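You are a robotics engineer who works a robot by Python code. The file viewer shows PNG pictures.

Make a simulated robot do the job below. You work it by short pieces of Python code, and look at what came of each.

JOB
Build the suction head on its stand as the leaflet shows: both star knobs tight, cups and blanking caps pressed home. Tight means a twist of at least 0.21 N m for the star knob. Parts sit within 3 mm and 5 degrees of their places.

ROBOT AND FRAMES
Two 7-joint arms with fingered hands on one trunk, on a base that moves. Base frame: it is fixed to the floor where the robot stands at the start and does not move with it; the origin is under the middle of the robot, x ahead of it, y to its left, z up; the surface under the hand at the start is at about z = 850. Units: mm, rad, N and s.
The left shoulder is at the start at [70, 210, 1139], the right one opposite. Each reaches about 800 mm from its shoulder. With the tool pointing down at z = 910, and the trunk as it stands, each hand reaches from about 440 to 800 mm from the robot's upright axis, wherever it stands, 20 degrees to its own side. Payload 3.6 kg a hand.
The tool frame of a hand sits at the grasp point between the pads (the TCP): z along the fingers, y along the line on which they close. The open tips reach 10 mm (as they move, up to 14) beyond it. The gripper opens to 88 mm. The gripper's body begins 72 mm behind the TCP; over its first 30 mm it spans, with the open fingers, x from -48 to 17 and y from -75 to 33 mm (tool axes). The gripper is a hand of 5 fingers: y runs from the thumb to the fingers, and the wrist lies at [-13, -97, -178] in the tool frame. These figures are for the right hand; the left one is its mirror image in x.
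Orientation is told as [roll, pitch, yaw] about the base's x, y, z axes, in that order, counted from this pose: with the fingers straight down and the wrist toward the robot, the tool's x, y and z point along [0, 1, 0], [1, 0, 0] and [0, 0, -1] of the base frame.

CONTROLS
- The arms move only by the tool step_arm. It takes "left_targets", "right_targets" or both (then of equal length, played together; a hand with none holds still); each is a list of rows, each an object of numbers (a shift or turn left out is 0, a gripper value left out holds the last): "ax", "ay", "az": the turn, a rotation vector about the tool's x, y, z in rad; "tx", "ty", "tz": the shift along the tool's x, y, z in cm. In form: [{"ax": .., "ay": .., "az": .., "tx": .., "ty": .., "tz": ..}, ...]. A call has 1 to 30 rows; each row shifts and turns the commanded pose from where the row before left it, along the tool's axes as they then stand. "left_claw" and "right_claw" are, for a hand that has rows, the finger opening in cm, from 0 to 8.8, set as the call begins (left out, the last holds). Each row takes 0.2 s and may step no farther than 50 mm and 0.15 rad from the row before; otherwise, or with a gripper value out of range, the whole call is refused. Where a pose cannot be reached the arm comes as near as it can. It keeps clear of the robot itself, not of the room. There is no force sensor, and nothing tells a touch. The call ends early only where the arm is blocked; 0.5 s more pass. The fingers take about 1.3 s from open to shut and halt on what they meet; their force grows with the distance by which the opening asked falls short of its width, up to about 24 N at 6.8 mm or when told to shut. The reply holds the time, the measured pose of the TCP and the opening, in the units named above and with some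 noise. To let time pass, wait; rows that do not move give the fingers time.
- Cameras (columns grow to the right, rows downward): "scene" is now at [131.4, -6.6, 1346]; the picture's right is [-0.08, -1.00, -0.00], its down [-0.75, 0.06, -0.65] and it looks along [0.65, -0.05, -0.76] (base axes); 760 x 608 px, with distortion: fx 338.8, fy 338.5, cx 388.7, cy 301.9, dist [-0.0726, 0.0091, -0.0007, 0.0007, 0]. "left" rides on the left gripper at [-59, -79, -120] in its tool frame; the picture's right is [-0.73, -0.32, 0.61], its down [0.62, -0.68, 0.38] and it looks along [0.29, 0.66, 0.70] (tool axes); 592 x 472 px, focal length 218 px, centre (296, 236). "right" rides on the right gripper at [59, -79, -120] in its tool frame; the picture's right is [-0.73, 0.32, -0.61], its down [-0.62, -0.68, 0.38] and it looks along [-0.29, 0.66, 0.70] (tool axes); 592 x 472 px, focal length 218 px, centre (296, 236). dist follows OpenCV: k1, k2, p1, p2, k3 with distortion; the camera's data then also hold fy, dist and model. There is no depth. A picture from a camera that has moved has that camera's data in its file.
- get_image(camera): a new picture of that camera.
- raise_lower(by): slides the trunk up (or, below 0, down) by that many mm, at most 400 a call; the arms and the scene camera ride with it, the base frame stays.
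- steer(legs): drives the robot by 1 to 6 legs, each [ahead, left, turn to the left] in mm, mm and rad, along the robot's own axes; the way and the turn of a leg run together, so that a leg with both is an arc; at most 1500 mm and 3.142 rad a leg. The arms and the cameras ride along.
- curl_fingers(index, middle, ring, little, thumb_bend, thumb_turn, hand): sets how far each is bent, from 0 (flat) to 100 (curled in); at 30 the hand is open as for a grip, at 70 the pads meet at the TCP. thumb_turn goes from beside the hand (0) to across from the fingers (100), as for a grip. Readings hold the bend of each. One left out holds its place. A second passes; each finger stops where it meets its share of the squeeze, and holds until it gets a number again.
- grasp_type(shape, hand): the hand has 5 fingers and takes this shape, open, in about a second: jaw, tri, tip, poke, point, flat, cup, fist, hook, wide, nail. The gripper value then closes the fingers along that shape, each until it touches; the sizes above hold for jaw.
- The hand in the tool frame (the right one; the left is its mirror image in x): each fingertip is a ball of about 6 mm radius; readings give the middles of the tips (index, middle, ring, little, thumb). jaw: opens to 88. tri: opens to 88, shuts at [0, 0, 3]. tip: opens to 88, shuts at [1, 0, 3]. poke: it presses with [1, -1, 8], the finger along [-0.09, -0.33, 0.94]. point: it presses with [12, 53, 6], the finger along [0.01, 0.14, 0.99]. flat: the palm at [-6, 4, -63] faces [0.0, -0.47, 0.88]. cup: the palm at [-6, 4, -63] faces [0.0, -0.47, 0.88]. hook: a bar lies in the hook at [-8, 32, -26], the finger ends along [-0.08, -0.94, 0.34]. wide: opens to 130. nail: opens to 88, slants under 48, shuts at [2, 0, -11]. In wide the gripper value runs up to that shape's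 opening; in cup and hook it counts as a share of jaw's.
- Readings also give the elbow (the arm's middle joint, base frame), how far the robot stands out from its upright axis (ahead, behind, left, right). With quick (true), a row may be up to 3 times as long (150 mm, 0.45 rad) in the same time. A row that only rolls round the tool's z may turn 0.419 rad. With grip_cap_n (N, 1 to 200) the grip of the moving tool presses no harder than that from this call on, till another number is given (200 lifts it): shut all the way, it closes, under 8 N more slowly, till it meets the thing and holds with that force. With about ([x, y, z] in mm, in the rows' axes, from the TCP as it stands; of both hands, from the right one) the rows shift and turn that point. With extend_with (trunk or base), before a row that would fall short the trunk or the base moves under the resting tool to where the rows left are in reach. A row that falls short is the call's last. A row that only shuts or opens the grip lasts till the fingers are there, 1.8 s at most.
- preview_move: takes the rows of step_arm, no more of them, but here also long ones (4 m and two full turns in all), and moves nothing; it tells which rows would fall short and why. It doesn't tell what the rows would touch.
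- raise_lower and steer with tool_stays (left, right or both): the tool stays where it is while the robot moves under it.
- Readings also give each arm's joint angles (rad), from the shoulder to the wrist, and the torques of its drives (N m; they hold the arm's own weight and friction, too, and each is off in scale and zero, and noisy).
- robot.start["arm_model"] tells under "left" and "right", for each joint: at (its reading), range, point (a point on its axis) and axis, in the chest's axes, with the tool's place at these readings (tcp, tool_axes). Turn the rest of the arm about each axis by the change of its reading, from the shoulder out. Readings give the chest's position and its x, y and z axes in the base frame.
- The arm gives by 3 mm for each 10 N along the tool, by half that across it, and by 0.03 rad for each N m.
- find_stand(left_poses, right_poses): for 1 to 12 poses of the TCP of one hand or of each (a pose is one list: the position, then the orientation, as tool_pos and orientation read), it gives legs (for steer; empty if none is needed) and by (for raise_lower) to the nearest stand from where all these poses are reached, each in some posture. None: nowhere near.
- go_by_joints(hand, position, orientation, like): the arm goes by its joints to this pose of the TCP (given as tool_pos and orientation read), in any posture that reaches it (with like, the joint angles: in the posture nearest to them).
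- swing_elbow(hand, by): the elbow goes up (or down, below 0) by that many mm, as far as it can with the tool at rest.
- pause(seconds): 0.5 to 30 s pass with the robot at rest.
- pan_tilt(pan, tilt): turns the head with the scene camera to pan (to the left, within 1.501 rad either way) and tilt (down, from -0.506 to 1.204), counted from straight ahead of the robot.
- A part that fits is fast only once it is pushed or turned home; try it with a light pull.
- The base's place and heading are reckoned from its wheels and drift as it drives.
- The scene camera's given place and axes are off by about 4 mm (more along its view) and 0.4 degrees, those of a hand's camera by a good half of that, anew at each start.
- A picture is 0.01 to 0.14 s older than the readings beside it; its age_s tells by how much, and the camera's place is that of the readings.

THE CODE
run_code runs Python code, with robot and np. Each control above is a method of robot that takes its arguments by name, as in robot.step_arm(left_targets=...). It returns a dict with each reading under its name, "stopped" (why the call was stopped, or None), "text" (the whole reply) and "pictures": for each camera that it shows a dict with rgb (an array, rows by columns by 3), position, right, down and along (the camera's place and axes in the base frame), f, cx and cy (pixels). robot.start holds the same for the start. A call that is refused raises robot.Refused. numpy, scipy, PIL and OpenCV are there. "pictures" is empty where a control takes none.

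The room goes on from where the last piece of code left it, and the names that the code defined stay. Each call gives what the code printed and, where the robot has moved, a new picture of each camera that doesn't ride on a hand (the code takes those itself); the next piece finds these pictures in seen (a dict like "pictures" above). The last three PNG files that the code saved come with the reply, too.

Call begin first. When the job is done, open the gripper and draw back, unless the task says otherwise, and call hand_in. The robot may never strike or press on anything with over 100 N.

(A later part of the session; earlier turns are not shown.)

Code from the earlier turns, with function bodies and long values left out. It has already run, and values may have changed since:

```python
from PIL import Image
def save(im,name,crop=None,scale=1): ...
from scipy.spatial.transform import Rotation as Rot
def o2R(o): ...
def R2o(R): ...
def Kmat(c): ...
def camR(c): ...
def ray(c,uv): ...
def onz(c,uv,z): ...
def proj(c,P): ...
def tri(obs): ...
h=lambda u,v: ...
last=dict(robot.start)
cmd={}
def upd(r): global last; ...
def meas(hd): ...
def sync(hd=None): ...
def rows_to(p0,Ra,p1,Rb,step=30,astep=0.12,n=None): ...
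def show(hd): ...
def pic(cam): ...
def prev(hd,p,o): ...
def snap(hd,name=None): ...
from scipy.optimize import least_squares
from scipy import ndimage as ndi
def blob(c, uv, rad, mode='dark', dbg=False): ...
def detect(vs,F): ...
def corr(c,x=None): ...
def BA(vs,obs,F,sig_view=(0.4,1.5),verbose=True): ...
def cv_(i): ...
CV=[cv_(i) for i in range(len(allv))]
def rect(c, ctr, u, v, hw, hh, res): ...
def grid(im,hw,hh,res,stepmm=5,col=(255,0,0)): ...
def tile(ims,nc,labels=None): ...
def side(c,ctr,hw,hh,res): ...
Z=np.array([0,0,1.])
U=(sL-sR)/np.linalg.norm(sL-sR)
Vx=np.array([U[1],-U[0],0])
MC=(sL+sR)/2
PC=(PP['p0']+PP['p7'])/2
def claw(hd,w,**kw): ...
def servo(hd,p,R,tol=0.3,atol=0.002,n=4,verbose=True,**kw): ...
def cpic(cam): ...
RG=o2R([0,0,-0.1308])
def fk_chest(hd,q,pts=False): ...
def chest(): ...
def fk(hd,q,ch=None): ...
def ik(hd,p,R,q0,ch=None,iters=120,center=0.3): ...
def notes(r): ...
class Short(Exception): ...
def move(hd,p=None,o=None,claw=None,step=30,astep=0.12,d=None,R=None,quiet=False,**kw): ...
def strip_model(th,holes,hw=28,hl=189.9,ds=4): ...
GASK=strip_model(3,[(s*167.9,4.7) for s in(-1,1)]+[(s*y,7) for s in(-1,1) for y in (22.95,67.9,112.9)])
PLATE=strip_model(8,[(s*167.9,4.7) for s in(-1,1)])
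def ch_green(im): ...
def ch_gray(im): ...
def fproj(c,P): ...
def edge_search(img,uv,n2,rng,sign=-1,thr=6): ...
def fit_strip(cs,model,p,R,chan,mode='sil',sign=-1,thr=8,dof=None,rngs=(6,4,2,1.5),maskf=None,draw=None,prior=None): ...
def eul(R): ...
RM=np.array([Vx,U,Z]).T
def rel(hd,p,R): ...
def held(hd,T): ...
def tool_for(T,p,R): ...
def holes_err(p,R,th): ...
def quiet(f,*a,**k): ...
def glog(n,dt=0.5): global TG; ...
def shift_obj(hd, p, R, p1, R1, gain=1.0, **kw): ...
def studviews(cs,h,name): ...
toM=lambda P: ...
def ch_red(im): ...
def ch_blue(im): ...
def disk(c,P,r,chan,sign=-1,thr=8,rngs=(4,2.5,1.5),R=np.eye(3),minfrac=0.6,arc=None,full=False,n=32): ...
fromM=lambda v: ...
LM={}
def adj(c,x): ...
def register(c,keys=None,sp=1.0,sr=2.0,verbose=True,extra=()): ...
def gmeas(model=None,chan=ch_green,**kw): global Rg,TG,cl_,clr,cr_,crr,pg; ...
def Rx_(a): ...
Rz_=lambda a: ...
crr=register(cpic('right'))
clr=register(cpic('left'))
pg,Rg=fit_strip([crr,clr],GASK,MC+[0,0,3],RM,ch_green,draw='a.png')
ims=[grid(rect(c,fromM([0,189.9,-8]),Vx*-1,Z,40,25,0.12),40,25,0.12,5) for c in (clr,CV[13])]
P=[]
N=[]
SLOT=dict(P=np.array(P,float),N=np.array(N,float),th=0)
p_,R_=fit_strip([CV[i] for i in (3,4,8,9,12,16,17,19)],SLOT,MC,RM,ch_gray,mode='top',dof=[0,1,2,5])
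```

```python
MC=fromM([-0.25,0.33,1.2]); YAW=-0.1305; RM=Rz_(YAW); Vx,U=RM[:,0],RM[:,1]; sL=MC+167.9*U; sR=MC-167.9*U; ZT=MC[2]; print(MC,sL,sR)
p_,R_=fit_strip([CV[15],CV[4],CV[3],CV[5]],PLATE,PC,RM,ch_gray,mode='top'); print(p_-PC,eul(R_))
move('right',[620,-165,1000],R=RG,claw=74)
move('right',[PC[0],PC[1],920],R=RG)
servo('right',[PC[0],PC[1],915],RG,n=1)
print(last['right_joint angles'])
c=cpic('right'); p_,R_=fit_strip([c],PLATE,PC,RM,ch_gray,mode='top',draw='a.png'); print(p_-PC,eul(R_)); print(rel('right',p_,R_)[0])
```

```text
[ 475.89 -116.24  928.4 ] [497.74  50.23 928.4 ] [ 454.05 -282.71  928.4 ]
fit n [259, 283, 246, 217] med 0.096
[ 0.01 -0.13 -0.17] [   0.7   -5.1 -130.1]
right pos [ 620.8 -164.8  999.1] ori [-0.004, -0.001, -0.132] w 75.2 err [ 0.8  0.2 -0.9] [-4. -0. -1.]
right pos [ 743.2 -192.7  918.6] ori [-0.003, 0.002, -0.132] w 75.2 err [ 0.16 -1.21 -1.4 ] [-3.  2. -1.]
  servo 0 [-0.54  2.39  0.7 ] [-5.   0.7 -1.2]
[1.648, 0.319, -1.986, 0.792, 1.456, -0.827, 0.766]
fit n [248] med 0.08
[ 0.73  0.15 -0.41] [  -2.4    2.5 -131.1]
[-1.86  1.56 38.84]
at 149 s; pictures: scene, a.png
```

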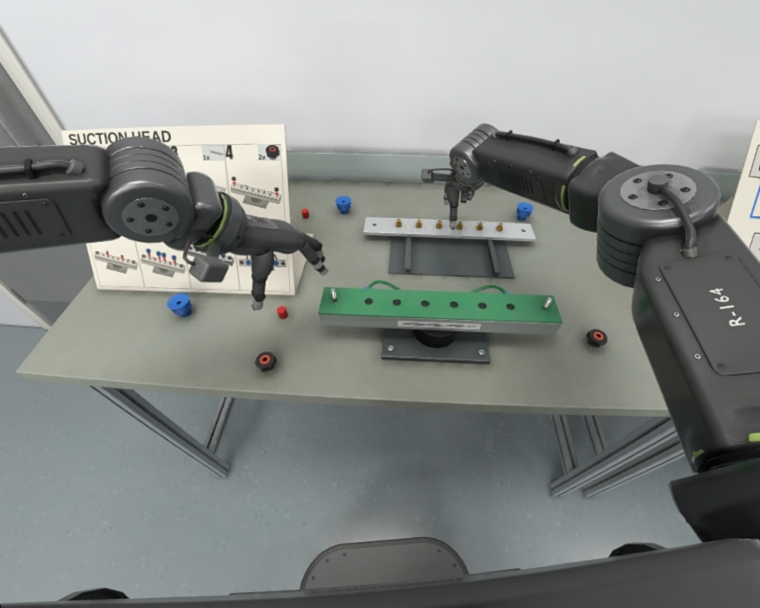

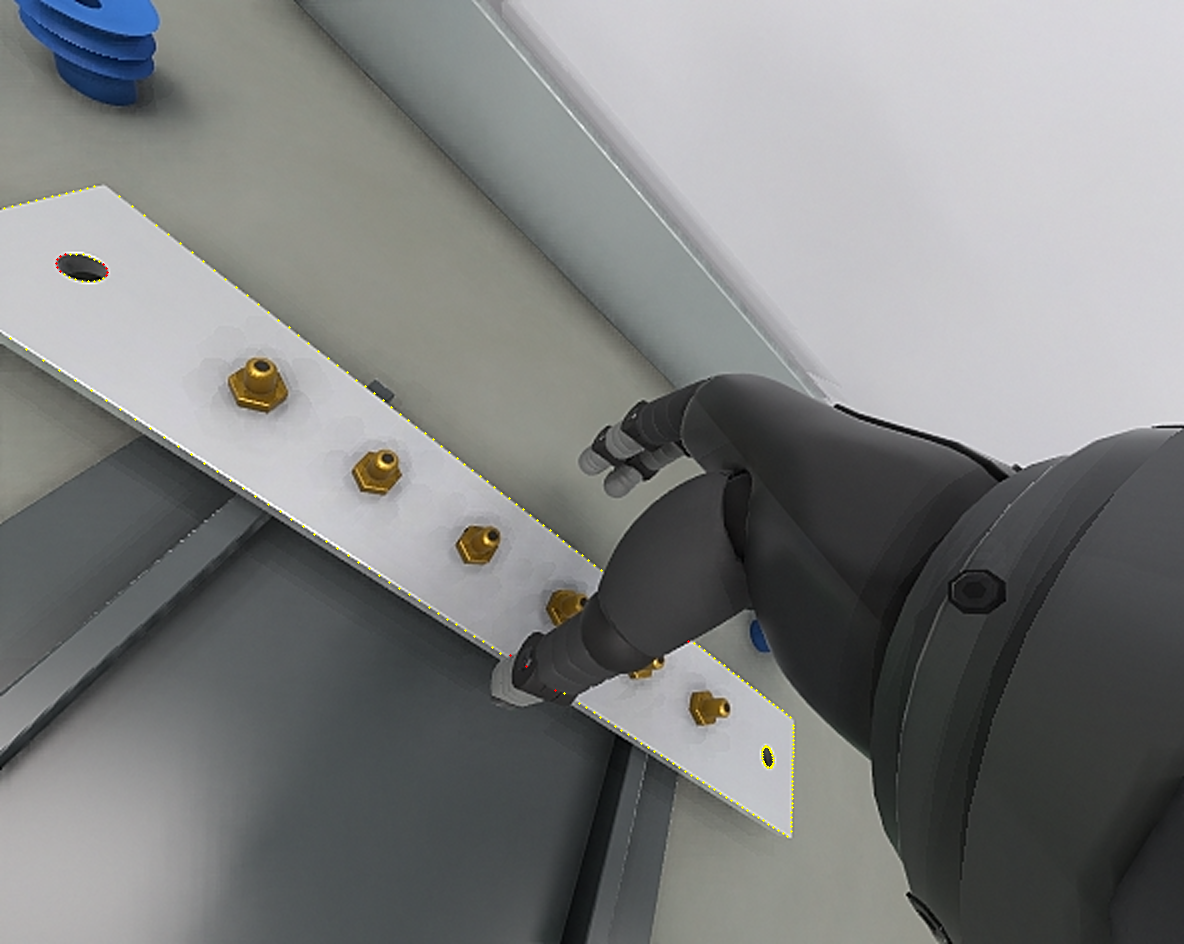

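```python
move('right',d=-U*1.7+Vx*1.3+[0,0,-25],step=10)
move('right',d=[0,0,-16],step=5)
c=cpic('right'); p_,R_=fit_strip([c],PLATE,PC,RM,ch_gray,mode='top'); print(rel('right',p_,R_)[0])
claw('right',0,grip_cap_n=200); upd(robot.pause(seconds=1.5))
print(last['right_fingertips'],last['right_width']); show('right')
move('right',d=[0,0,16],step=4)
upd(robot.pause(seconds=1))
print(last['right_fingertips'],last['right_width'])
c=cpic('right'); pg,Rg=fit_strip([c],PLATE,PC+[0,0,14],RM,ch_gray,mode='top',rngs=(10,8,6,4,2,1.5),draw='a.png'); print(pg,eul(Rg)); TG=rel('right',pg,Rg); print(TG[0])
```

```text
right pos [ 744.7 -192.8  890.9] ori [-0.005, 0.001, -0.132] w 75.2 err [ 0.75 -0.66 -0.5 ] [-8.  4. -2.]
right pos [ 744.  -192.9  873.4] ori [-0.005, 0.0, -0.132] w 75.2 err [ 0.05 -0.76 -2.  ] [-8.  3. -2.]
fit n [201] med 0.084
[ 0.76 -1.22 -3.47]
[[7.2, 30.5, 3.3], [-8.2, 30.3, 3.2], [-20.5, -4.4, -54.7], [-31.4, -5.6, -58.9], [0.3, -32.1, 3.7]] 45.3
right pos [ 744.5 -192.   874.3] ori [-0.005, 0.001, -0.13] w 45.3 err [ 0.55  0.14 -1.1 ] [-8.  4. -0.]
right pos [ 744.3 -191.9  889.6] ori [-0.005, 0.001, -0.132] w 44.5 err [ 0.35  0.24 -1.8 ] [-8.  4. -2.]
[[6.8, 30.5, 3.8], [-8.2, 30.3, 3.2], [-20.5, -4.4, -54.7], [-31.4, -5.6, -58.9], [-0.9, -33.6, 3.2]] 43.6
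fit n [165] med 0.095
[ 745.71 -189.24  889.44] [ -43.   -33.7 -120.7]
[3.   0.92 0.24]
at 157 s; pictures: scene, a.png
```

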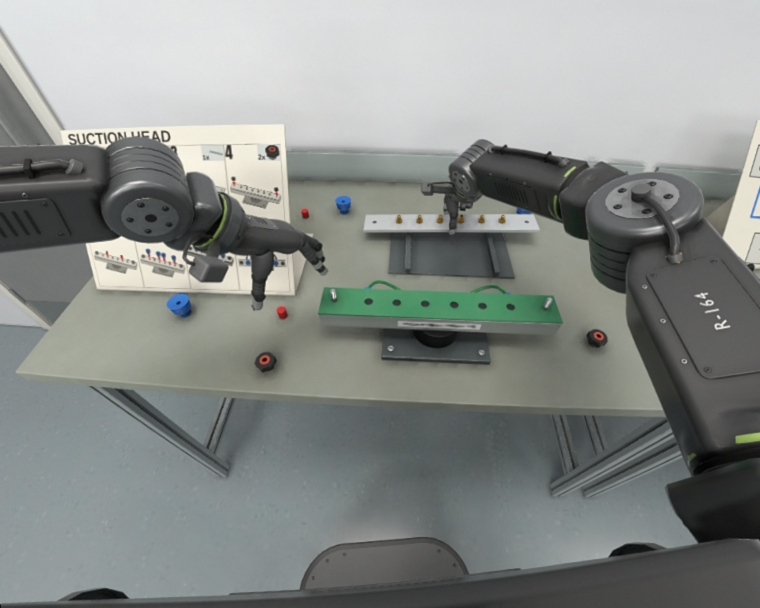

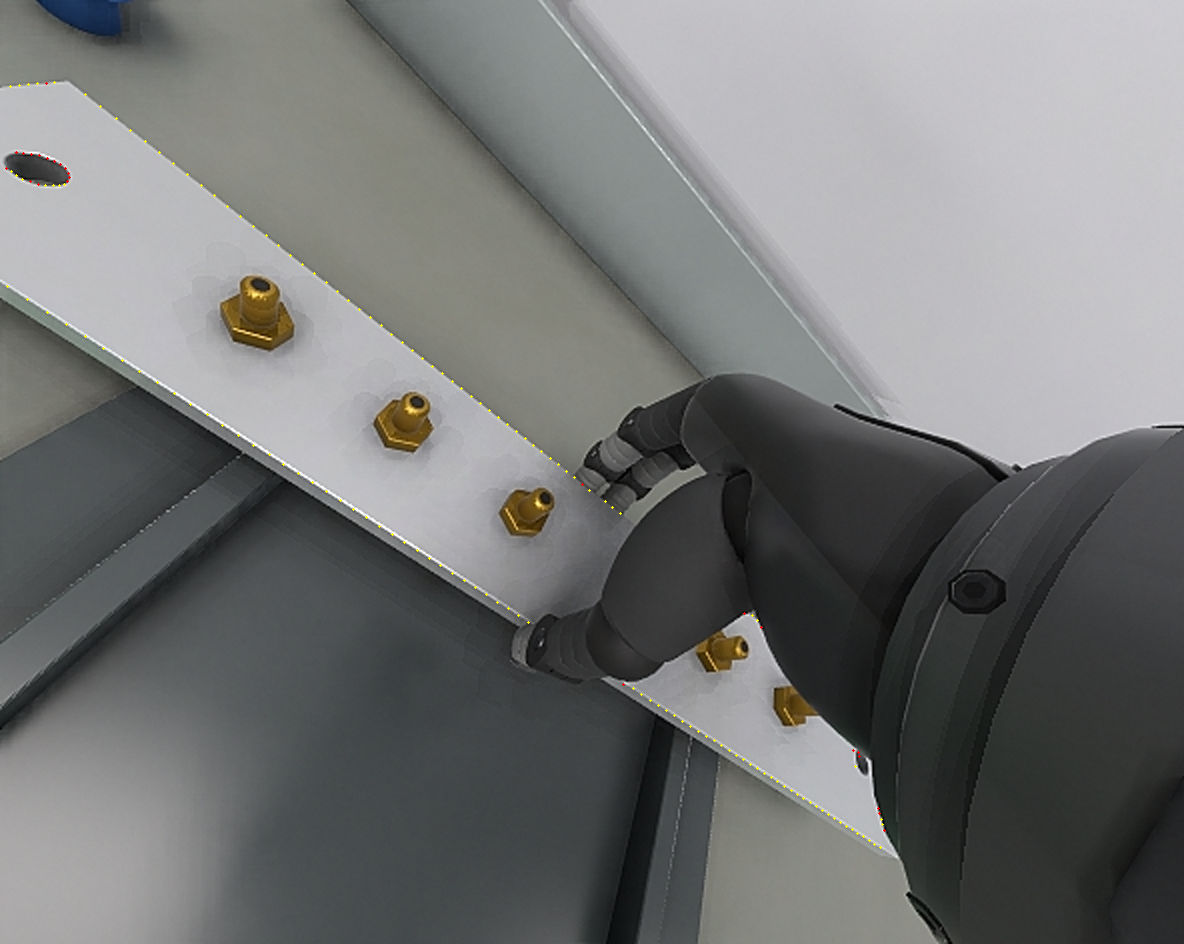

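```python
def plog(n,dt=0.5):
    global TG
    cs=[]
    for i in range(n):
        upd(robot.pause(seconds=dt)); cs.append((cpic('right'),last['time_s'],last['right_fingertips'],meas('right')))
    for c,t,ft,(pt,Rt) in cs:
        p1,R1=quiet(fit_strip,[c],PLATE,pt+Rt@TG[0],Rt@TG[1],ch_gray,mode='top',rngs=(10,8,6,4,2,1.5))
        TG=(Rt.T@(p1-pt),Rt.T@R1)
        print(t,p1,eul(R1),TG[0],ft[0],ft[1],ft[4])
plog(8)
print(last['right_joint torques'])
```

```text
157.7 [ 743.79 -191.06  892.79] [ -27.     6.3 -137.4] [ 0.83 -0.73 -3.09] [6.8, 30.5, 3.8] [-8.2, 30.3, 3.2] [-0.3, -32.7, 3.4]
158.2 [ 743.78 -191.23  892.84] [ -25.4    8.  -137.5] [ 0.67 -0.72 -3.14] [6.8, 30.5, 3.8] [-8.2, 30.3, 3.2] [-0.3, -32.7, 3.4]
158.7 [ 743.79 -191.1   892.78] [ -35.2    7.6 -137.7] [ 0.79 -0.72 -3.08] [6.8, 30.5, 3.8] [-8.2, 30.3, 3.2] [-0.3, -32.7, 3.4]
159.2 [ 743.85 -190.89  892.78] [ -33.1    6.1 -138.1] [ 1.02 -0.7  -3.08] [6.8, 30.5, 3.8] [-8.2, 30.3, 3.2] [-0.3, -32.7, 3.4]
159.8 [ 743.86 -190.91  892.76] [ -28.3    5.7 -138. ] [ 1.   -0.68 -3.06] [6.8, 30.5, 3.8] [-8.2, 30.3, 3.2] [-0.3, -32.7, 3.4]
160.3 [ 743.74 -190.94  892.79] [ -33.     6.6 -135.1] [ 1.04 -0.81 -3.1 ] [6.8, 30.5, 3.8] [-8.2, 30.3, 3.2] [-0.3, -32.7, 3.4]
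160.8 [ 743.76 -191.02  892.71] [ -34.7    5.8 -134.9] [ 0.97 -0.78 -3.01] [6.8, 30.5, 3.8] [-8.2, 30.3, 3.2] [-0.3, -32.7, 3.4]
161.3 [ 743.69 -191.21  892.82] [ -30.1    8.  -134.4] [ 0.67 -0.81 -3.12] [6.8, 30.5, 3.8] [-8.2, 30.3, 3.2] [-0.3, -32.7, 3.4]
[21.62, 0.87, 5.11, -3.25, -0.35, 0.76, -0.02]
at 161 s; pictures: scene
```

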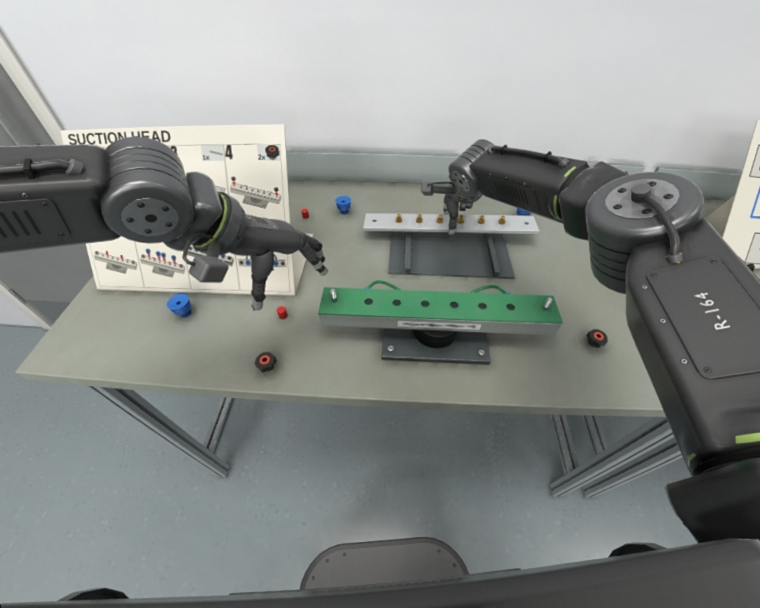

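```python
move('left',[455,105,1025],[0,0,-0.9])
move('right',d=[0,0,20],step=6)
pg,Rg=held('right',TG)
shift_obj('right',pg,Rg,[700,-180,988],RM,step=12)
plog(1)
pg,Rg=held('right',TG)
shift_obj('right',pg,Rg,MC+[0,0,60],RM,step=12)
plog(6)
gmeas(PLATE,ch_gray,mode='top')
save(clr,'a.png',scale=2); save(crr,'b.png',scale=2)
```

```text
left pos [ 455.1  103.7 1024.7] ori [0.002, 0.007, -0.902] w 87.9 err [ 0.1 -1.3 -0.3] [ 7.  3. -2.]
right pos [ 743.6 -192.2  908.9] ori [-0.005, 0.0, -0.132] w 43.0 err [-0.35 -0.06 -2.5 ] [-8.  3. -2.]
right pos [ 698.5 -181.   985.5] ori [0.03, -0.011, -0.126] w 43.0 err [-2.6  -0.37 -1.87] [-3. -1. -0.]
165.8 [ 699.23 -181.02  989.33] [  -9.1   -1.2 -123.5] [ 0.17  0.66 -3.82] [6.8, 30.5, 3.8] [-8.2, 30.3, 3.2] [-0.8, -32.9, 2.5]
right pos [ 477.2 -116.1  983.8] ori [0.038, -0.014, -0.135] w 42.3 err [-0.56 -0.29 -2.64] [-5. -5. -2.]
170.7 [ 475.98 -114.74  986.51] [  26.4   -4.7 -160.5] [ 1.75 -1.01 -2.86] [7.4, 29.2, 3.4] [-7.6, 30.2, 4.1] [2.0, -32.2, 2.6]
171.2 [ 476.08 -114.84  986.42] [  31.8   -6.1 -141.3] [ 1.64 -1.   -2.87] [7.4, 29.2, 3.4] [-7.6, 30.2, 4.1] [0.5, -33.2, 2.1]
171.7 [ 476.14 -114.71  986.36] [  36.7   -8.8 -141.4] [ 1.78 -0.95 -2.8 ] [7.4, 29.2, 3.4] [-7.6, 30.2, 4.1] [0.5, -33.2, 2.1]
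172.2 [ 476.03 -115.01  986.43] [  31.5   -5.7 -140.1] [ 1.47 -1.03 -2.89] [7.4, 29.2, 3.4] [-7.6, 30.2, 4.1] [0.5, -33.2, 2.1]
172.8 [ 476.06 -114.85  986.42] [  27.2   -6.8 -140.5] [ 1.64 -1.01 -2.87] [7.4, 29.2, 3.4] [-7.6, 30.2, 4.1] [0.5, -33.2, 2.1]
173.3 [ 476.13 -114.67  986.39] [  32.7   -7.7 -141. ] [ 1.82 -0.98 -2.83] [7.4, 29.2, 3.4] [-7.6, 30.2, 4.1] [0.5, -33.2, 2.1]
 reg right ['sFL', 'sFR', 'kR', 'cA'] pre [0.4 0.3 0.3 0.5] post [0.  0.1 0.  0. ] [-0.47 -0.13  0.26  1.01 -0.39  1.5 ]
 reg left ['sFL', 'sFR', 'kL', 'kR', 'p0'] pre [0.6 0.6 0.9 0.3 1.2] post [0.2 0.4 0.1 0.1 1.1] [-1.03 -0.62 -0.13 -1.54 -1.48 -0.12]
 right [ 1.47  1.68 56.06 -2.02  1.9  44.45] [  34.6   -8.  -141.2]
 left  [ 1.4   1.32 56.64 -1.64  1.54 44.75] [  35.4  -20.3 -140.3]
 both  [ 1.28  1.32 56.38 -1.97  1.54 44.53] [  35.3   -8.2 -140.5]
at 173 s; pictures: scene, a.png, b.png
```

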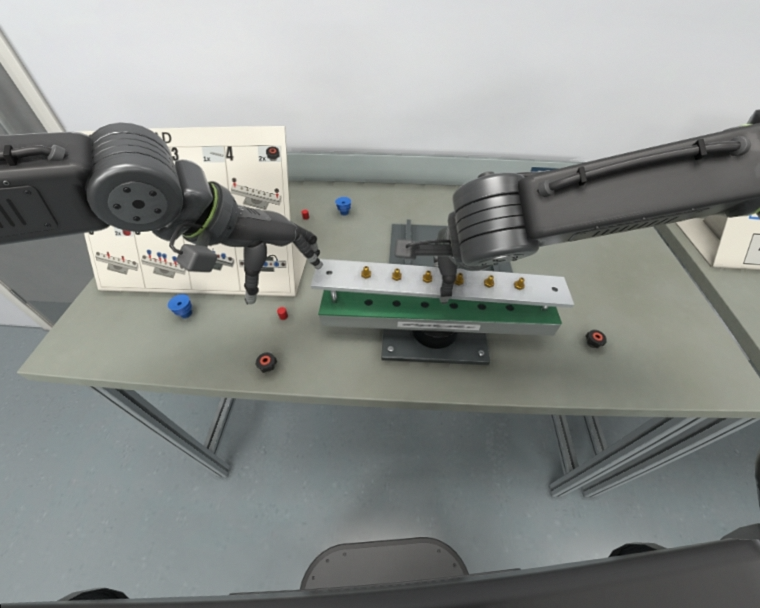

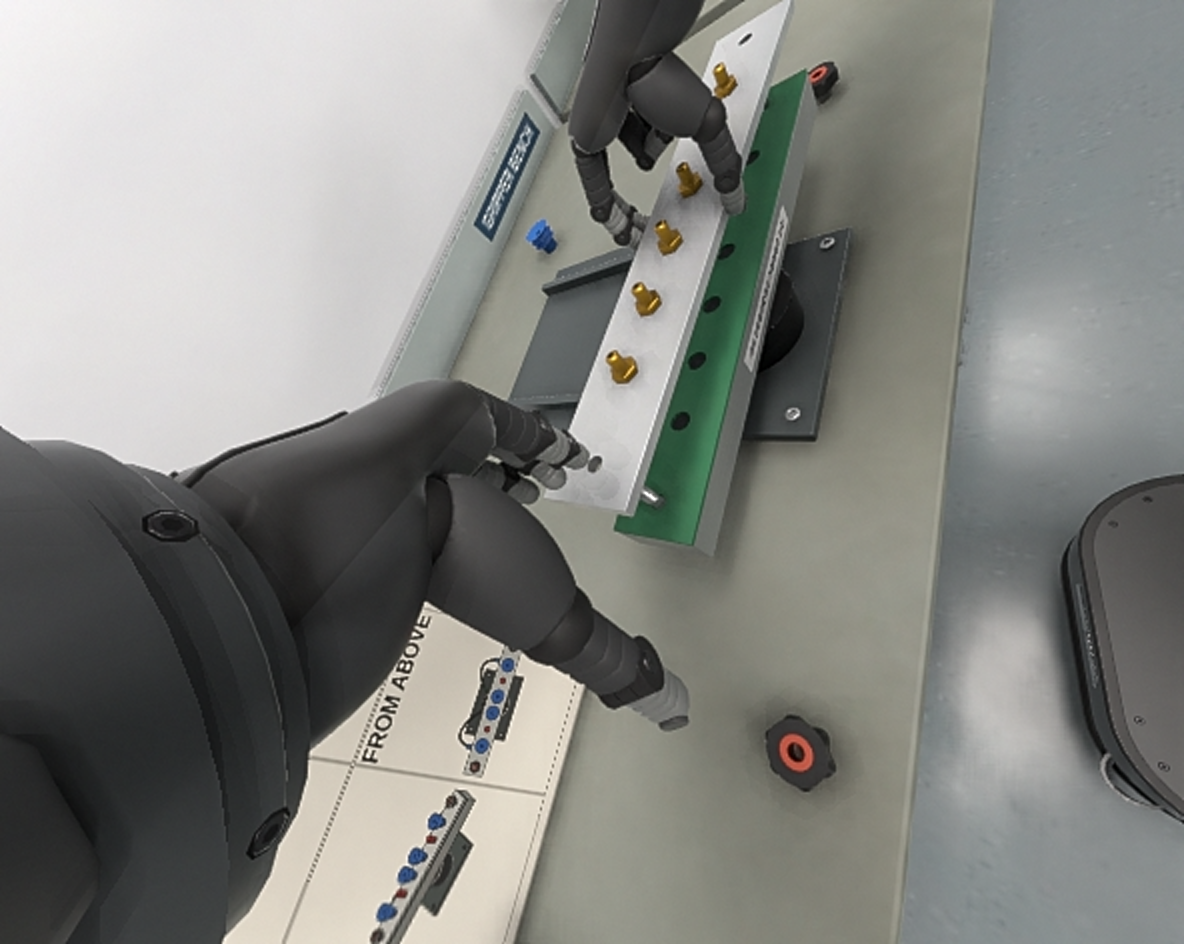

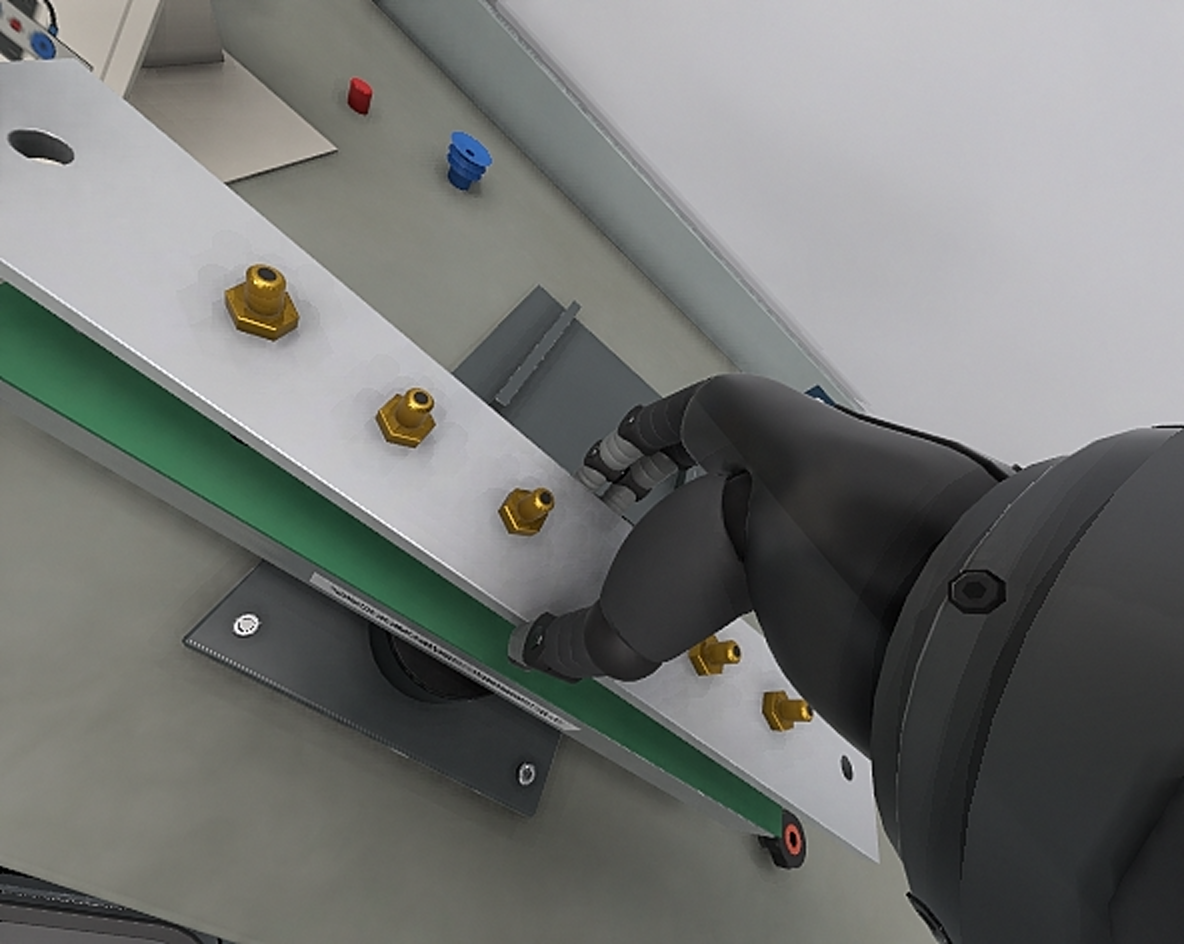

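```python
LM.pop('p0');LM.pop('p7')
shift_obj('right',pg,Rg,MC+[0,0,45],Rx_(-0.003)@RM,step=2,astep=0.006)
upd(robot.pause(seconds=2))
gmeas(PLATE,ch_gray,mode='top')
upd(robot.pause(seconds=0.7))
gmeas(PLATE,ch_gray,mode='top')
```

```text
right pos [ 477.1 -116.5  971.7] ori [0.002, -0.001, -0.126] w 42.2 err [-0.9   0.62 -1.32] [-2. -1. -3.]
 reg right ['sFL', 'sFR', 'kR', 'cA'] pre [0.8 0.6 1.1 0.3] post [0.1 0.3 0.1 0.1] [-0.16 -0.14 -0.31  0.81 -1.88  1.44]
 reg left ['sFL', 'sFR', 'kL', 'kR'] pre [0.6 0.6 0.8 0.4] post [0.1 0.3 0.  0.1] [-0.49 -0.57 -0.28 -1.44  0.33 -0.42]
 right [ 3.31  0.71 37.71 -3.86  0.79 37.38] [   1.    -0.9 -151.8]
 left  [-0.73  1.24 40.42 -6.1   1.29 38.18] [   6.7 -106.3 -147.2]
 both  [ 3.19  0.5  37.94 -3.84  0.57 37.51] [   1.3   -1.4 -151.4]
 reg right ['sFL', 'sFR', 'kR', 'cA'] pre [0.8 0.6 1.  0.8] post [0.2 0.3 0.1 0.1] [-0.32 -0.11 -0.12  1.44 -2.16  0.89]
 reg left ['sFL', 'sFR', 'kL', 'kR'] pre [0.5 0.6 0.9 0.4] post [0.1 0.3 0.  0.1] [-0.5  -0.62 -0.25 -1.48  0.34 -0.39]
 right [-1.18 -0.2  36.22  0.43 -0.18 39.2 ] [  -8.9    3.9 -125.7]
 left  [-4.32  0.95 38.16 -1.63  0.97 39.93] [  -5.3 -107.  -121.9]
 both  [-1.01  0.05 36.02  0.4   0.07 39.53] [ -10.5    0.2 -126.3]
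at 178 s; pictures: scene
```

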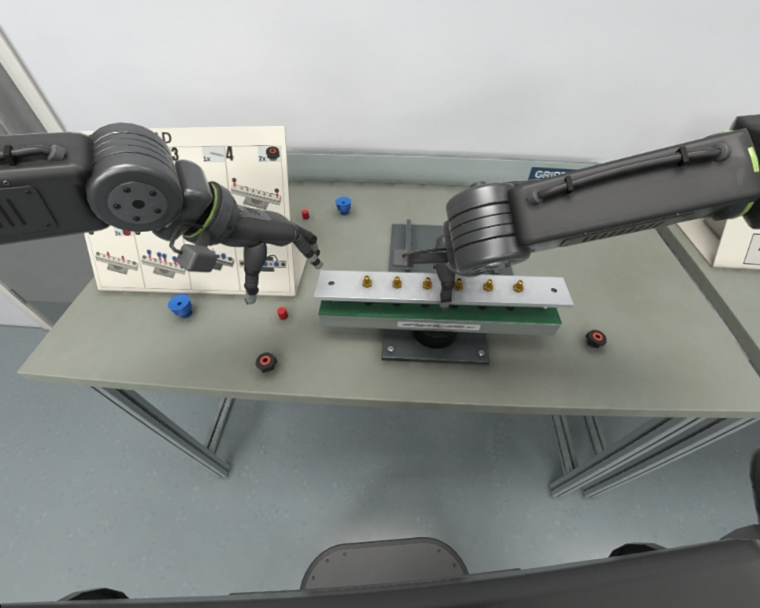

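```python
def plog(n,dt=0.5):
    global TG,pg,Rg
    cs=[]
    for i in range(n):
        upd(robot.pause(seconds=dt)); cs.append((cpic('right'),last['time_s'],last['right_fingertips'],meas('right')))
    dx=register(cs[-1][0],verbose=False).get('dx',np.zeros(6))
    for c,t,ft,(pt,Rt) in cs:
        p1,R1=quiet(fit_strip,[c],PLATE,pt+Rt@TG[0],Rt@TG[1],ch_gray,mode='top',rngs=(10,8,6,4,2,1.5))
        TG=(Rt.T@(p1-pt),Rt.T@R1)
        c2=adj(c,dx); dR=camR(c2)@camR(c).T; pg=c2['position']+dR@(p1-c['position']); Rg=dR@R1
        print(t,holes_err(pg,Rg,8).ravel(),eul(Rg),TG[0],ft[0],ft[1],ft[4])
plog(12)
```

```text
178.3 [-5.93 -4.64 42.28  2.1  -4.48 35.8 ] [  19.3  -18.2 -106.9] [-4.95 -3.23 -4.11] [7.5, 28.7, 3.1] [-7.8, 28.0, 3.8] [0.0, -33.9, 2.8]
178.8 [-2.76 -0.31 38.86 -1.33 -0.31 37.69] [   3.5  -68.6 -126.5] [-0.57 -3.74 -3.3 ] [7.5, 28.7, 3.1] [-7.8, 28.0, 3.8] [0.0, -33.9, 2.8]
179.3 [-6.02 -4.57 42.75  1.93 -4.4  35.71] [  21.   -15.3 -107.2] [-4.88 -3.33 -4.29] [7.5, 28.7, 3.1] [-7.8, 28.0, 3.8] [0.0, -33.9, 2.8]
179.8 [-6.4  -5.11 42.76  2.41 -4.92 35.72] [  21.   -11.6 -104.5] [-5.41 -3.26 -4.31] [7.5, 28.7, 3.1] [-7.8, 28.0, 3.8] [0.0, -33.9, 2.8]
180.3 [-2.4   0.53 37.63 -1.15  0.53 38.12] [  -1.5  -76.7 -126.7] [ 0.31 -3.53 -2.89] [7.5, 28.7, 3.1] [-7.8, 28.0, 3.8] [0.0, -33.9, 2.8]
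180.8 [-2.24  0.47 37.59 -1.07  0.47 37.86] [  -0.8  -80.4 -127. ] [ 0.24 -3.44 -2.75] [7.5, 28.7, 3.1] [-7.8, 28.0, 3.8] [0.0, -33.9, 2.8]
181.3 [-2.53 -0.09 37.52 -1.39 -0.09 38.85] [  -4.   -72.9 -126.8] [-0.29 -3.69 -3.21] [7.5, 28.7, 3.1] [-7.8, 28.0, 3.8] [0.0, -33.9, 2.8]
181.8 [-2.44  0.11 37.27 -1.34  0.12 38.91] [  -4.9  -74.7 -126.9] [-0.08 -3.64 -3.11] [7.5, 28.7, 3.1] [-7.8, 28.0, 3.8] [0.0, -33.9, 2.8]
182.3 [-2.41  0.51 37.66 -1.16  0.51 38.12] [  -1.4  -76.5 -126.6] [ 0.29 -3.54 -2.91] [7.5, 28.7, 3.1] [-7.8, 28.0, 3.8] [0.0, -33.9, 2.8]
182.9 [-2.41  0.43 37.6  -1.13  0.43 38.13] [  -1.6  -77.  -126.6] [ 0.21 -3.53 -2.88] [7.5, 28.7, 3.1] [-7.8, 28.0, 3.8] [0.0, -33.9, 2.8]
183.4 [-2.39  0.09 37.37 -1.17  0.09 38.42] [  -3.1  -76.9 -126.6] [-0.12 -3.54 -2.91] [7.5, 28.7, 3.1] [-7.8, 28.0, 3.8] [0.0, -33.9, 2.8]
183.9 [-2.35  0.07 37.34 -1.16  0.08 38.36] [  -3.1  -77.7 -126.7] [-0.13 -3.52 -2.87] [7.5, 28.7, 3.1] [-7.8, 28.0, 3.8] [0.0, -33.9, 2.8]
at 184 s; pictures: scene
```

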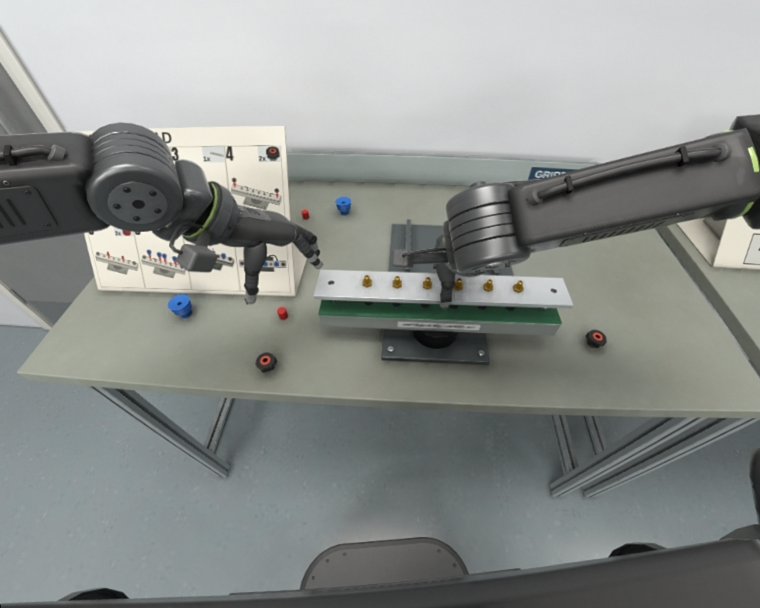

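```python
# nipple tip height from the earlier views
NY=[112.9,67.9,22.95,-22.95,-67.9,-112.9]
RP0=Rz_(-0.1313)
def bore(c,P,rng=5):
    q=(P-c['position'])@camR(c)
    if q[2]<30: return None
    uv=fproj(c,P)[0]; rad=2.0*c['f']/q[2]; w=int(rng+rad*2+3); u0,v0=int(round(uv[0])),int(round(uv[1])); H,W=c['rgb'].shape[:2]
    if u0-w<0 or v0-w<0 or u0+w>=W or v0+w>=H: return None
    A=c['rgb'][v0-w:v0+w+1,u0-w:u0+w+1].astype(float); yel=A[...,0]-A[...,2]
    if (yel>45).sum()<6: return None
    g=A[...,0]; s=max(0.7,rad*0.6)
    resp=ndi.gaussian_filter(g,s*1.8)-ndi.gaussian_filter(g,s)
    ring=ndi.gaussian_filter((yel>40).astype(float),s*1.8)
    yy,xx=np.mgrid[:g.shape[0],:g.shape[1]]; m=(np.hypot(xx+u0-w-uv[0],yy+v0-w-uv[1])<=rng)&(ring>0.3)
    if not m.any(): return None
    j,i=np.unravel_index(np.where(m,resp,-1e9).argmax(),resp.shape)
    if resp[j,i]<8: return None
    sub=lambda a,b,c_:np.clip(0.5*(a-c_)/min(a-2*b+c_,-1e-6),-1,1)
    return np.array([i+sub(*resp[j,i-1:i+2])+u0-w,j+sub(*resp[j-1:j+2,i])+v0-w])
for y in NY:
    P=PC+RP0@[0,y,17]; o=[(c,bore(c,P,2.5)) for c in CV]; o=[x for x in o if x[1] is not None]
    if len(o)>2:
        X,e=tri(o); o=[x for x,ee in zip(o,e) if ee<0.8]; X,e=tri(o); print(y,(X-PC)@RP0,e)
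c=cpic('right'); pt,Rt=meas('right')
p1,R1=fit_strip([c],PLATE,MC+[0,0,45.7],RM,ch_gray,mode='top',rngs=(3,2,1.5),draw='a.png'); print(holes_err(p1,R1,8).ravel(),eul(R1))
```

```text
112.9 [  0.23 112.9   16.49] [0.6, 0.3, 0.2, 0.4, 0.3, 0.3, 0.2, 0.4, 0.2, 0.7, 0.4, 0.1, 0.5, 0.3, 0.5]
67.9 [ 0.89 68.09 15.81] [0.6, 0.2, 0.5, 0.1, 0.3, 0.4, 0.3, 0.6, 0.1, 0.3, 0.3, 0.2]
22.95 [ 0.46 23.1  16.35] [0.5, 0.2, 0.0, 0.1, 0.1, 0.3, 0.2, 0.2, 0.4, 0.1, 0.2, 0.4, 0.2, 0.5, 0.5]
-22.95 [  1.04 -23.1   15.84] [0.4, 0.2, 0.4, 0.6, 0.2, 0.2, 0.4, 0.0, 0.2, 0.7, 0.1, 0.1, 0.1, 0.2]
-67.9 [  0.54 -68.29  16.23] [0.1, 0.3, 0.2, 0.2, 0.2, 0.3, 0.3, 0.1, 0.3, 0.3, 0.1, 0.5]
-112.9 [  -0.36 -112.8    17.09] [0.3, 0.4, 0.3, 0.5, 0.6, 0.1, 0.4, 0.4, 0.1, 0.1, 0.3, 0.1, 0.4]
fit n [191] med 0.1
[-0.78 -0.5  37.28  0.51 -0.49 38.64] [  -4.     5.  -126.7]
at 184 s; pictures: a.png
```

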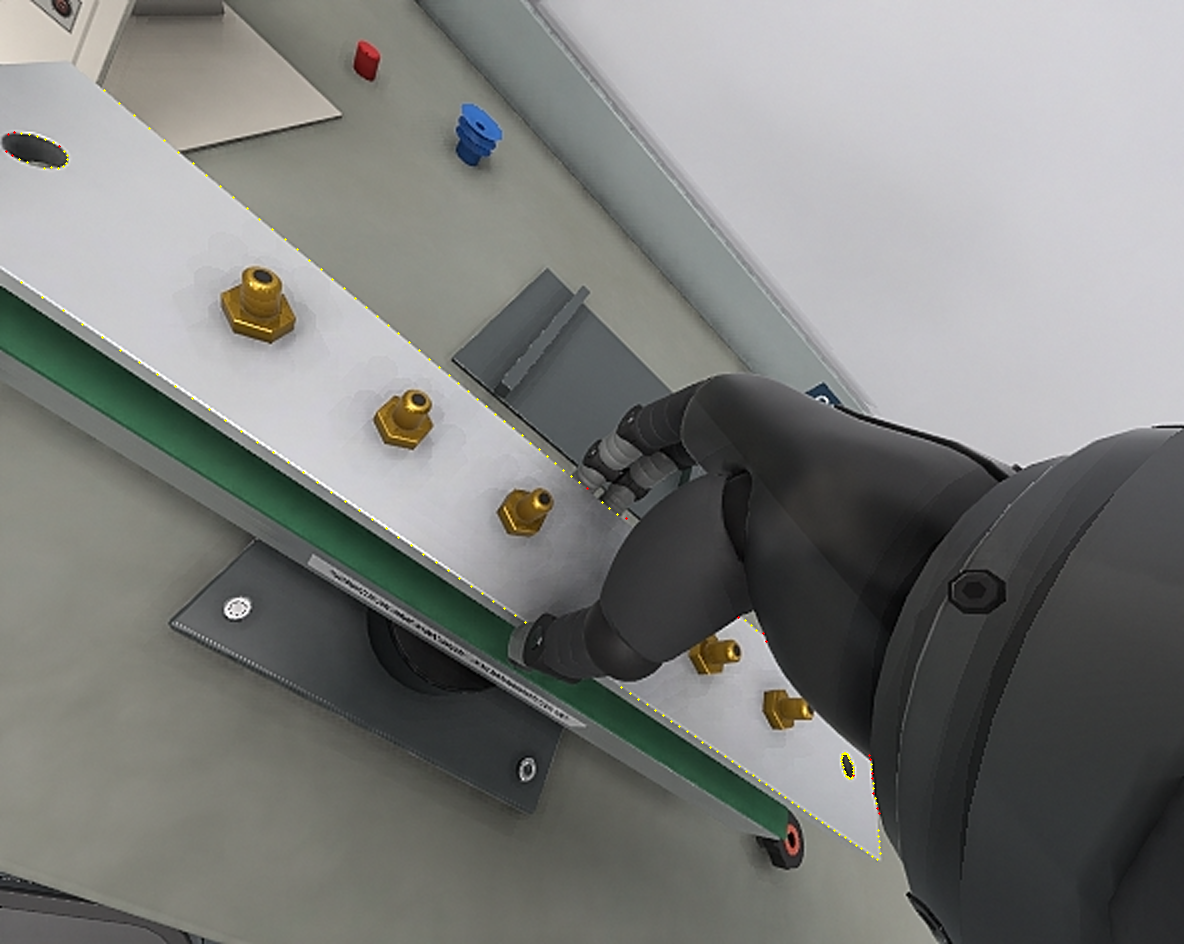

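```python
def pfit(c,p,R,draw=None):
    for it,rng in enumerate((9,3)):
        Pm=[];uv=[]
        for y in (167.9,-167.9):
            P=p+R@[0,y,0]; q=(P-c['position'])@camR(c)
            d=disk(c,P,4.7,ch_gray,1,12,rngs=(rng,4,2),R=R,minfrac=0.5)
            if d is not None: Pm.append([0,y,0]);uv.append(d)
        for y in NY:
            d=bore(c,p+R@[0,y,16.7],rng)
            if d is not None: Pm.append([0,y,16.7]);uv.append(d)
        Pm=np.array(Pm,float);uv=np.array(uv)
        if len(Pm)<3: break
        pose=lambda x:(p+R@x[:3],R@Rot.from_rotvec(x[3:]/1000).as_matrix())
        f=lambda x:np.concatenate([((fproj(c,Pm@pose(x)[1].T+pose(x)[0])-uv)/0.5).ravel(),x/np.array([1.5,1.5,1,30,10,30])])
        s=least_squares(f,np.zeros(6),loss='cauchy',f_scale=2 if it else 6); p,R=pose(s.x)
    return quiet(fit_strip,[c],PLATE,p,R,ch_gray,mode='top',rngs=(2,1.5,1.5),draw=draw)
def plog(n,dt=0.5):
    global TG,pg,Rg,crr
    cs=[]
    for i in range(n):
        if dt: upd(robot.pause(seconds=dt))
        cs.append((cpic('right'),last['time_s'],last['right_fingertips'],meas('right')))
    crr=register(cs[-1][0],verbose=False); dx=crr.get('dx',np.zeros(6))
    for c,t,ft,(pt,Rt) in cs:
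        p1,R1=pfit(c,pt+Rt@TG[0],Rt@TG[1])
        TG=(Rt.T@(p1-pt),Rt.T@R1)
        c2=adj(c,dx); dR=camR(c2)@camR(c).T; pg=c2['position']+dR@(p1-c['position']); Rg=dR@R1
        print(t,holes_err(pg,Rg,8).ravel(),eul(Rg),TG[0],ft[0],ft[1],ft[4])
TG=rel('right',p1,R1)
plog(2)
shift_obj('right',pg,Rg,MC+[0,0,39],RM,step=1.2,astep=0.002,gain=0.7)
plog(5)
```

```text
184.4 [-0.92 -0.29 37.31  0.41 -0.29 37.72] [  -1.2    4.2 -126.5] [-0.53 -1.38 -2.54] [7.5, 28.7, 3.1] [-7.8, 28.0, 3.8] [0.0, -33.9, 2.8]
184.9 [-0.95 -0.31 37.31  0.4  -0.3  37.76] [  -1.4    4.6 -126.5] [-0.54 -1.4  -2.56] [7.5, 28.7, 3.1] [-7.8, 28.0, 3.8] [0.0, -33.9, 2.8]
right pos [ 477.8 -116.4  965.5] ori [0.002, -0.001, -0.126] w 42.5 err [-0.48  0.46 -0.99] [-3.  2. -0.]
187.0 [-1.26 -0.2  30.54 -0.08 -0.2  31.47] [  -2.8    5.  -127. ] [ 0.86 -2.02 -1.71] [7.5, 28.7, 3.1] [-7.8, 28.0, 3.8] [0.0, -33.9, 2.8]
187.5 [-1.23 -0.18 30.45 -0.06 -0.18 31.54] [  -3.2    4.6 -127. ] [ 0.88 -2.   -1.6 ] [7.5, 28.7, 3.1] [-7.8, 28.0, 3.8] [0.0, -33.9, 2.8]
188.0 [-1.32 -0.3  30.58 -0.04 -0.29 31.5 ] [  -2.7    6.1 -126.7] [ 0.66 -2.01 -1.64] [7.5, 28.7, 3.1] [-7.8, 28.0, 3.8] [0.0, -33.9, 2.8]
188.5 [-1.21 -0.16 30.43 -0.08 -0.16 31.55] [  -3.3    4.2 -127.1] [ 0.9  -2.   -1.59] [7.5, 28.7, 3.1] [-7.8, 28.0, 3.8] [0.0, -33.9, 2.8]
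189.0 [-1.27 -0.24 30.53 -0.07 -0.23 31.48] [  -2.8    5.3 -126.9] [ 0.82 -2.02 -1.6 ] [7.5, 28.7, 3.1] [-7.8, 28.0, 3.8] [0.0, -33.9, 2.8]
at 189 s; pictures: scene
```

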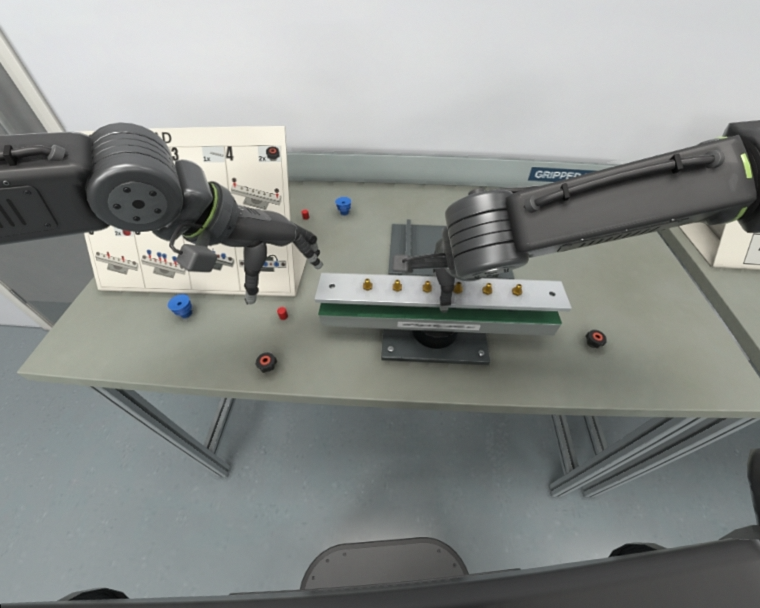

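```python
shift_obj('right',pg,Rg,MC+[0,0,36],RM,step=0.8,astep=0.002,gain=0.7)
plog(3)
```

```text
right pos [ 477.7 -116.6  961.9] ori [0.002, -0.001, -0.126] w 42.5 err [-1.24  0.14 -1.6 ] [-4.  6.  2.]
190.6 [-1.07  0.19 26.91  1.26  0.21 30.17] [  -9.7    5.9 -123.6] [-0.66 -1.49 -3.23] [7.5, 28.7, 3.1] [-7.1, 29.1, 4.2] [0.0, -33.9, 2.8]
191.1 [-1.11  0.19 26.85  1.19  0.21 30.36] [ -10.4    4.9 -123.7] [-0.65 -1.55 -3.29] [7.5, 28.7, 3.1] [-7.1, 29.1, 4.2] [0.0, -33.9, 2.8]
191.6 [-1.19  0.16 27.33  1.21  0.18 29.91] [  -7.7    5.9 -123.4] [-0.7  -1.57 -3.31] [7.5, 28.7, 3.1] [-7.1, 29.1, 4.2] [0.0, -33.9, 2.8]
at 192 s; pictures: scene
```

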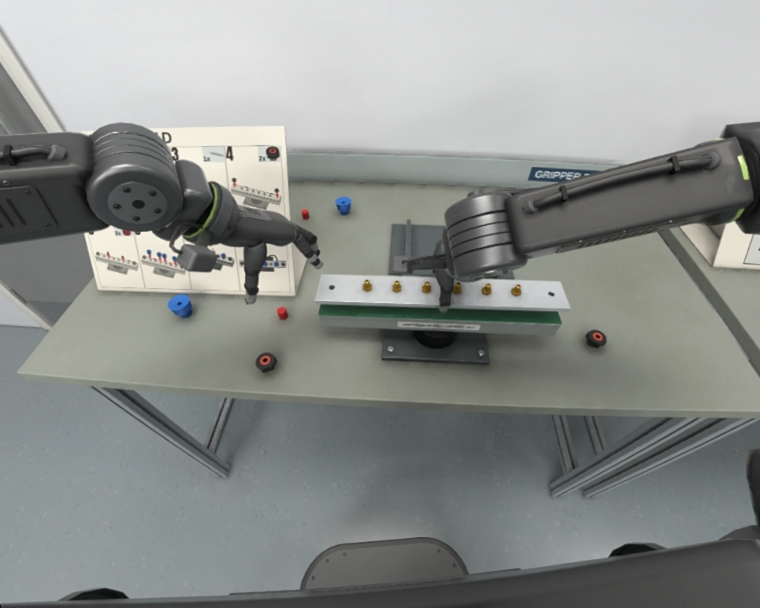

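```python
move('right',R=Rz_(-0.005)@cmd['right'][1],astep=0.002)
plog(3)
```

```text
right pos [ 478.2 -116.4  961.6] ori [0.002, -0.009, -0.135] w 42.5 err [-0.74  0.34 -1.9 ] [-5. -2. -2.]
192.7 [ 0.75  0.58 26.43 -0.1   0.6  29.79] [ -10.    -4.3 -133. ] [ 0.67 -2.36 -2.18] [7.5, 28.7, 3.1] [-7.1, 29.1, 4.2] [0.0, -33.9, 2.8]
193.2 [ 6.08  1.04 25.53 -5.29  1.27 30.6 ] [ -15.1   -7.5 -164.3] [ 1.28 -2.31 -2.14] [7.5, 28.7, 3.1] [-7.1, 29.1, 4.2] [1.5, -33.7, 3.1]
193.7 [ 4.31  1.04 25.48 -3.44  1.17 30.79] [ -15.8   -8.  -153.4] [ 1.23 -2.27 -2.21] [7.5, 28.7, 3.1] [-6.8, 28.9, 2.9] [1.5, -33.7, 3.1]
at 194 s; pictures: scene
```

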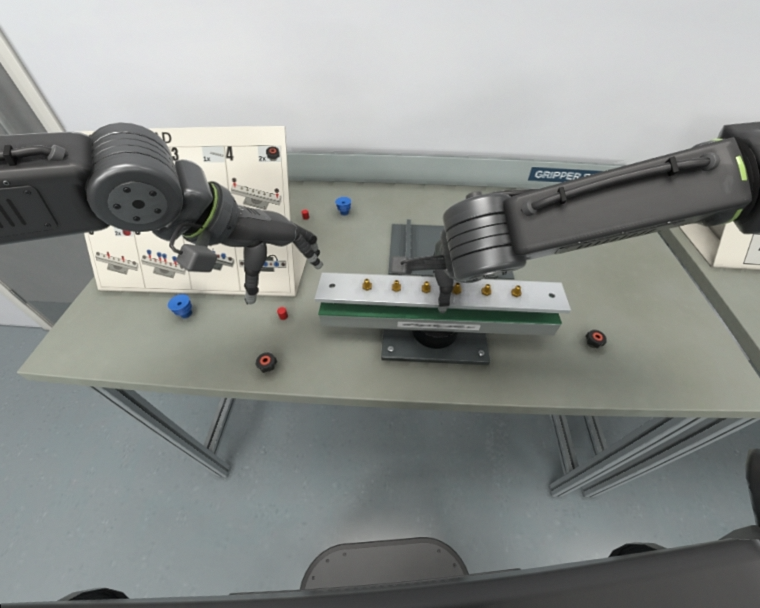

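```python
plog(3)
def align_step(dz=0,gain=0.8):
    e=holes_err(pg,Rg,8); dyaw=(e[0,0]-e[1,0])/335.8; m=e.mean(0)
    move('right',d=-(Vx*m[0]+U*m[1])*gain+[0,0,dz],R=Rz_(dyaw*gain)@cmd['right'][1],step=1,astep=0.005,quiet=True)
for i in range(3):
    e=holes_err(pg,Rg,8)
    if np.abs(e[:,:2]).max()<0.7: break
    align_step(); plog(1)
```

```text
194.2 [ 0.97  0.44 24.91 -0.    0.51 31.51] [ -19.6   -5.2 -133.3] [ 0.67 -2.21 -2.27] [7.5, 28.7, 3.1] [-6.8, 28.9, 2.9] [0.3, -33.4, 3.2]
194.8 [ 0.98  0.48 24.85 -0.01  0.55 31.54] [ -19.9   -5.3 -133.3] [ 0.71 -2.21 -2.26] [7.5, 28.7, 3.1] [-6.8, 28.9, 2.9] [0.3, -33.4, 3.2]
195.3 [ 0.97  0.47 24.85 -0.01  0.54 31.55] [ -20.    -5.2 -133.3] [ 0.7  -2.21 -2.26] [7.5, 28.7, 3.1] [-6.8, 28.9, 2.9] [0.3, -33.4, 3.2]
196.3 [ 0.62  0.   22.78 -0.42  0.17 33.13] [ -30.9   -9.2 -133.3] [ 2.19 -2.46 -1.58] [7.5, 28.7, 3.1] [-6.8, 28.9, 2.9] [0.3, -33.4, 3.2]
at 196 s; pictures: scene
```

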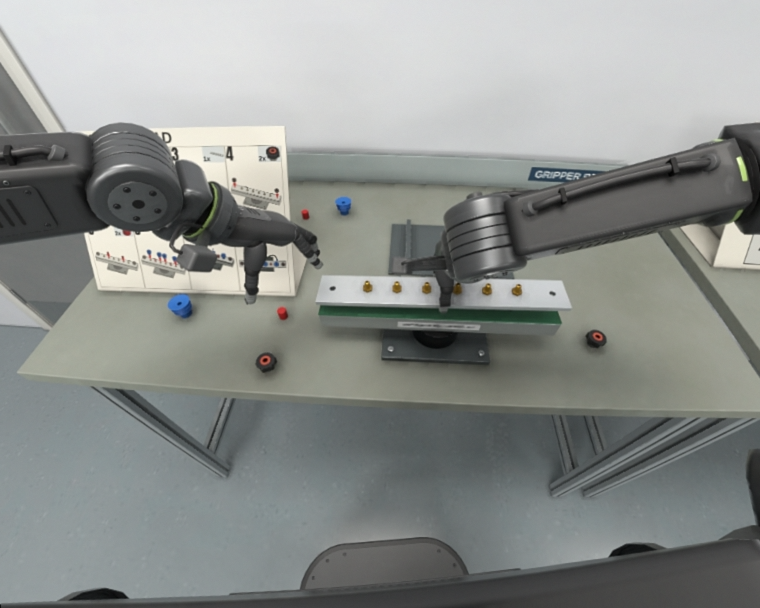

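```python
move('right',d=[0,0,-5],R=Rz_(0.001)@Rx_(0.012)@cmd['right'][1],step=1.2,astep=0.004)
plog(1)
e=holes_err(pg,Rg,8)
if np.abs(e[:,:2]).max()<1.0:
    move('right',d=[0,0,-5],step=1.2); plog(1)
studviews([register(cpic('left'),verbose=False),crr],26,'b.png')
```

```text
right pos [ 476.6 -118.4  957.4] ori [0.011, -0.007, -0.136] w 42.6 err [-1.91 -1.31 -1.1 ] [-8.  0. -6.]
198.1 [ 0.13 -0.54 19.52 -0.45 -0.47 26.67] [ -21.3   -3.9 -132.1] [ 1.51 -1.03 -1.07] [7.5, 28.7, 3.1] [-6.8, 28.9, 2.9] [0.3, -33.4, 3.2]
right pos [ 476.8 -116.9  953.4] ori [0.018, -0.006, -0.131] w 42.4 err [-1.71  0.19 -0.1 ] [-1.  0. -1.]
200.0 [ 0.8   0.53 13.54 -0.43  0.68 23.54] [ -29.8   -1.6 -134.1] [ 1.73 -1.74 -1.21] [7.5, 29.0, 3.1] [-9.6, 29.0, 2.8] [0.3, -33.4, 3.2]
at 200 s; pictures: scene, b.png
```

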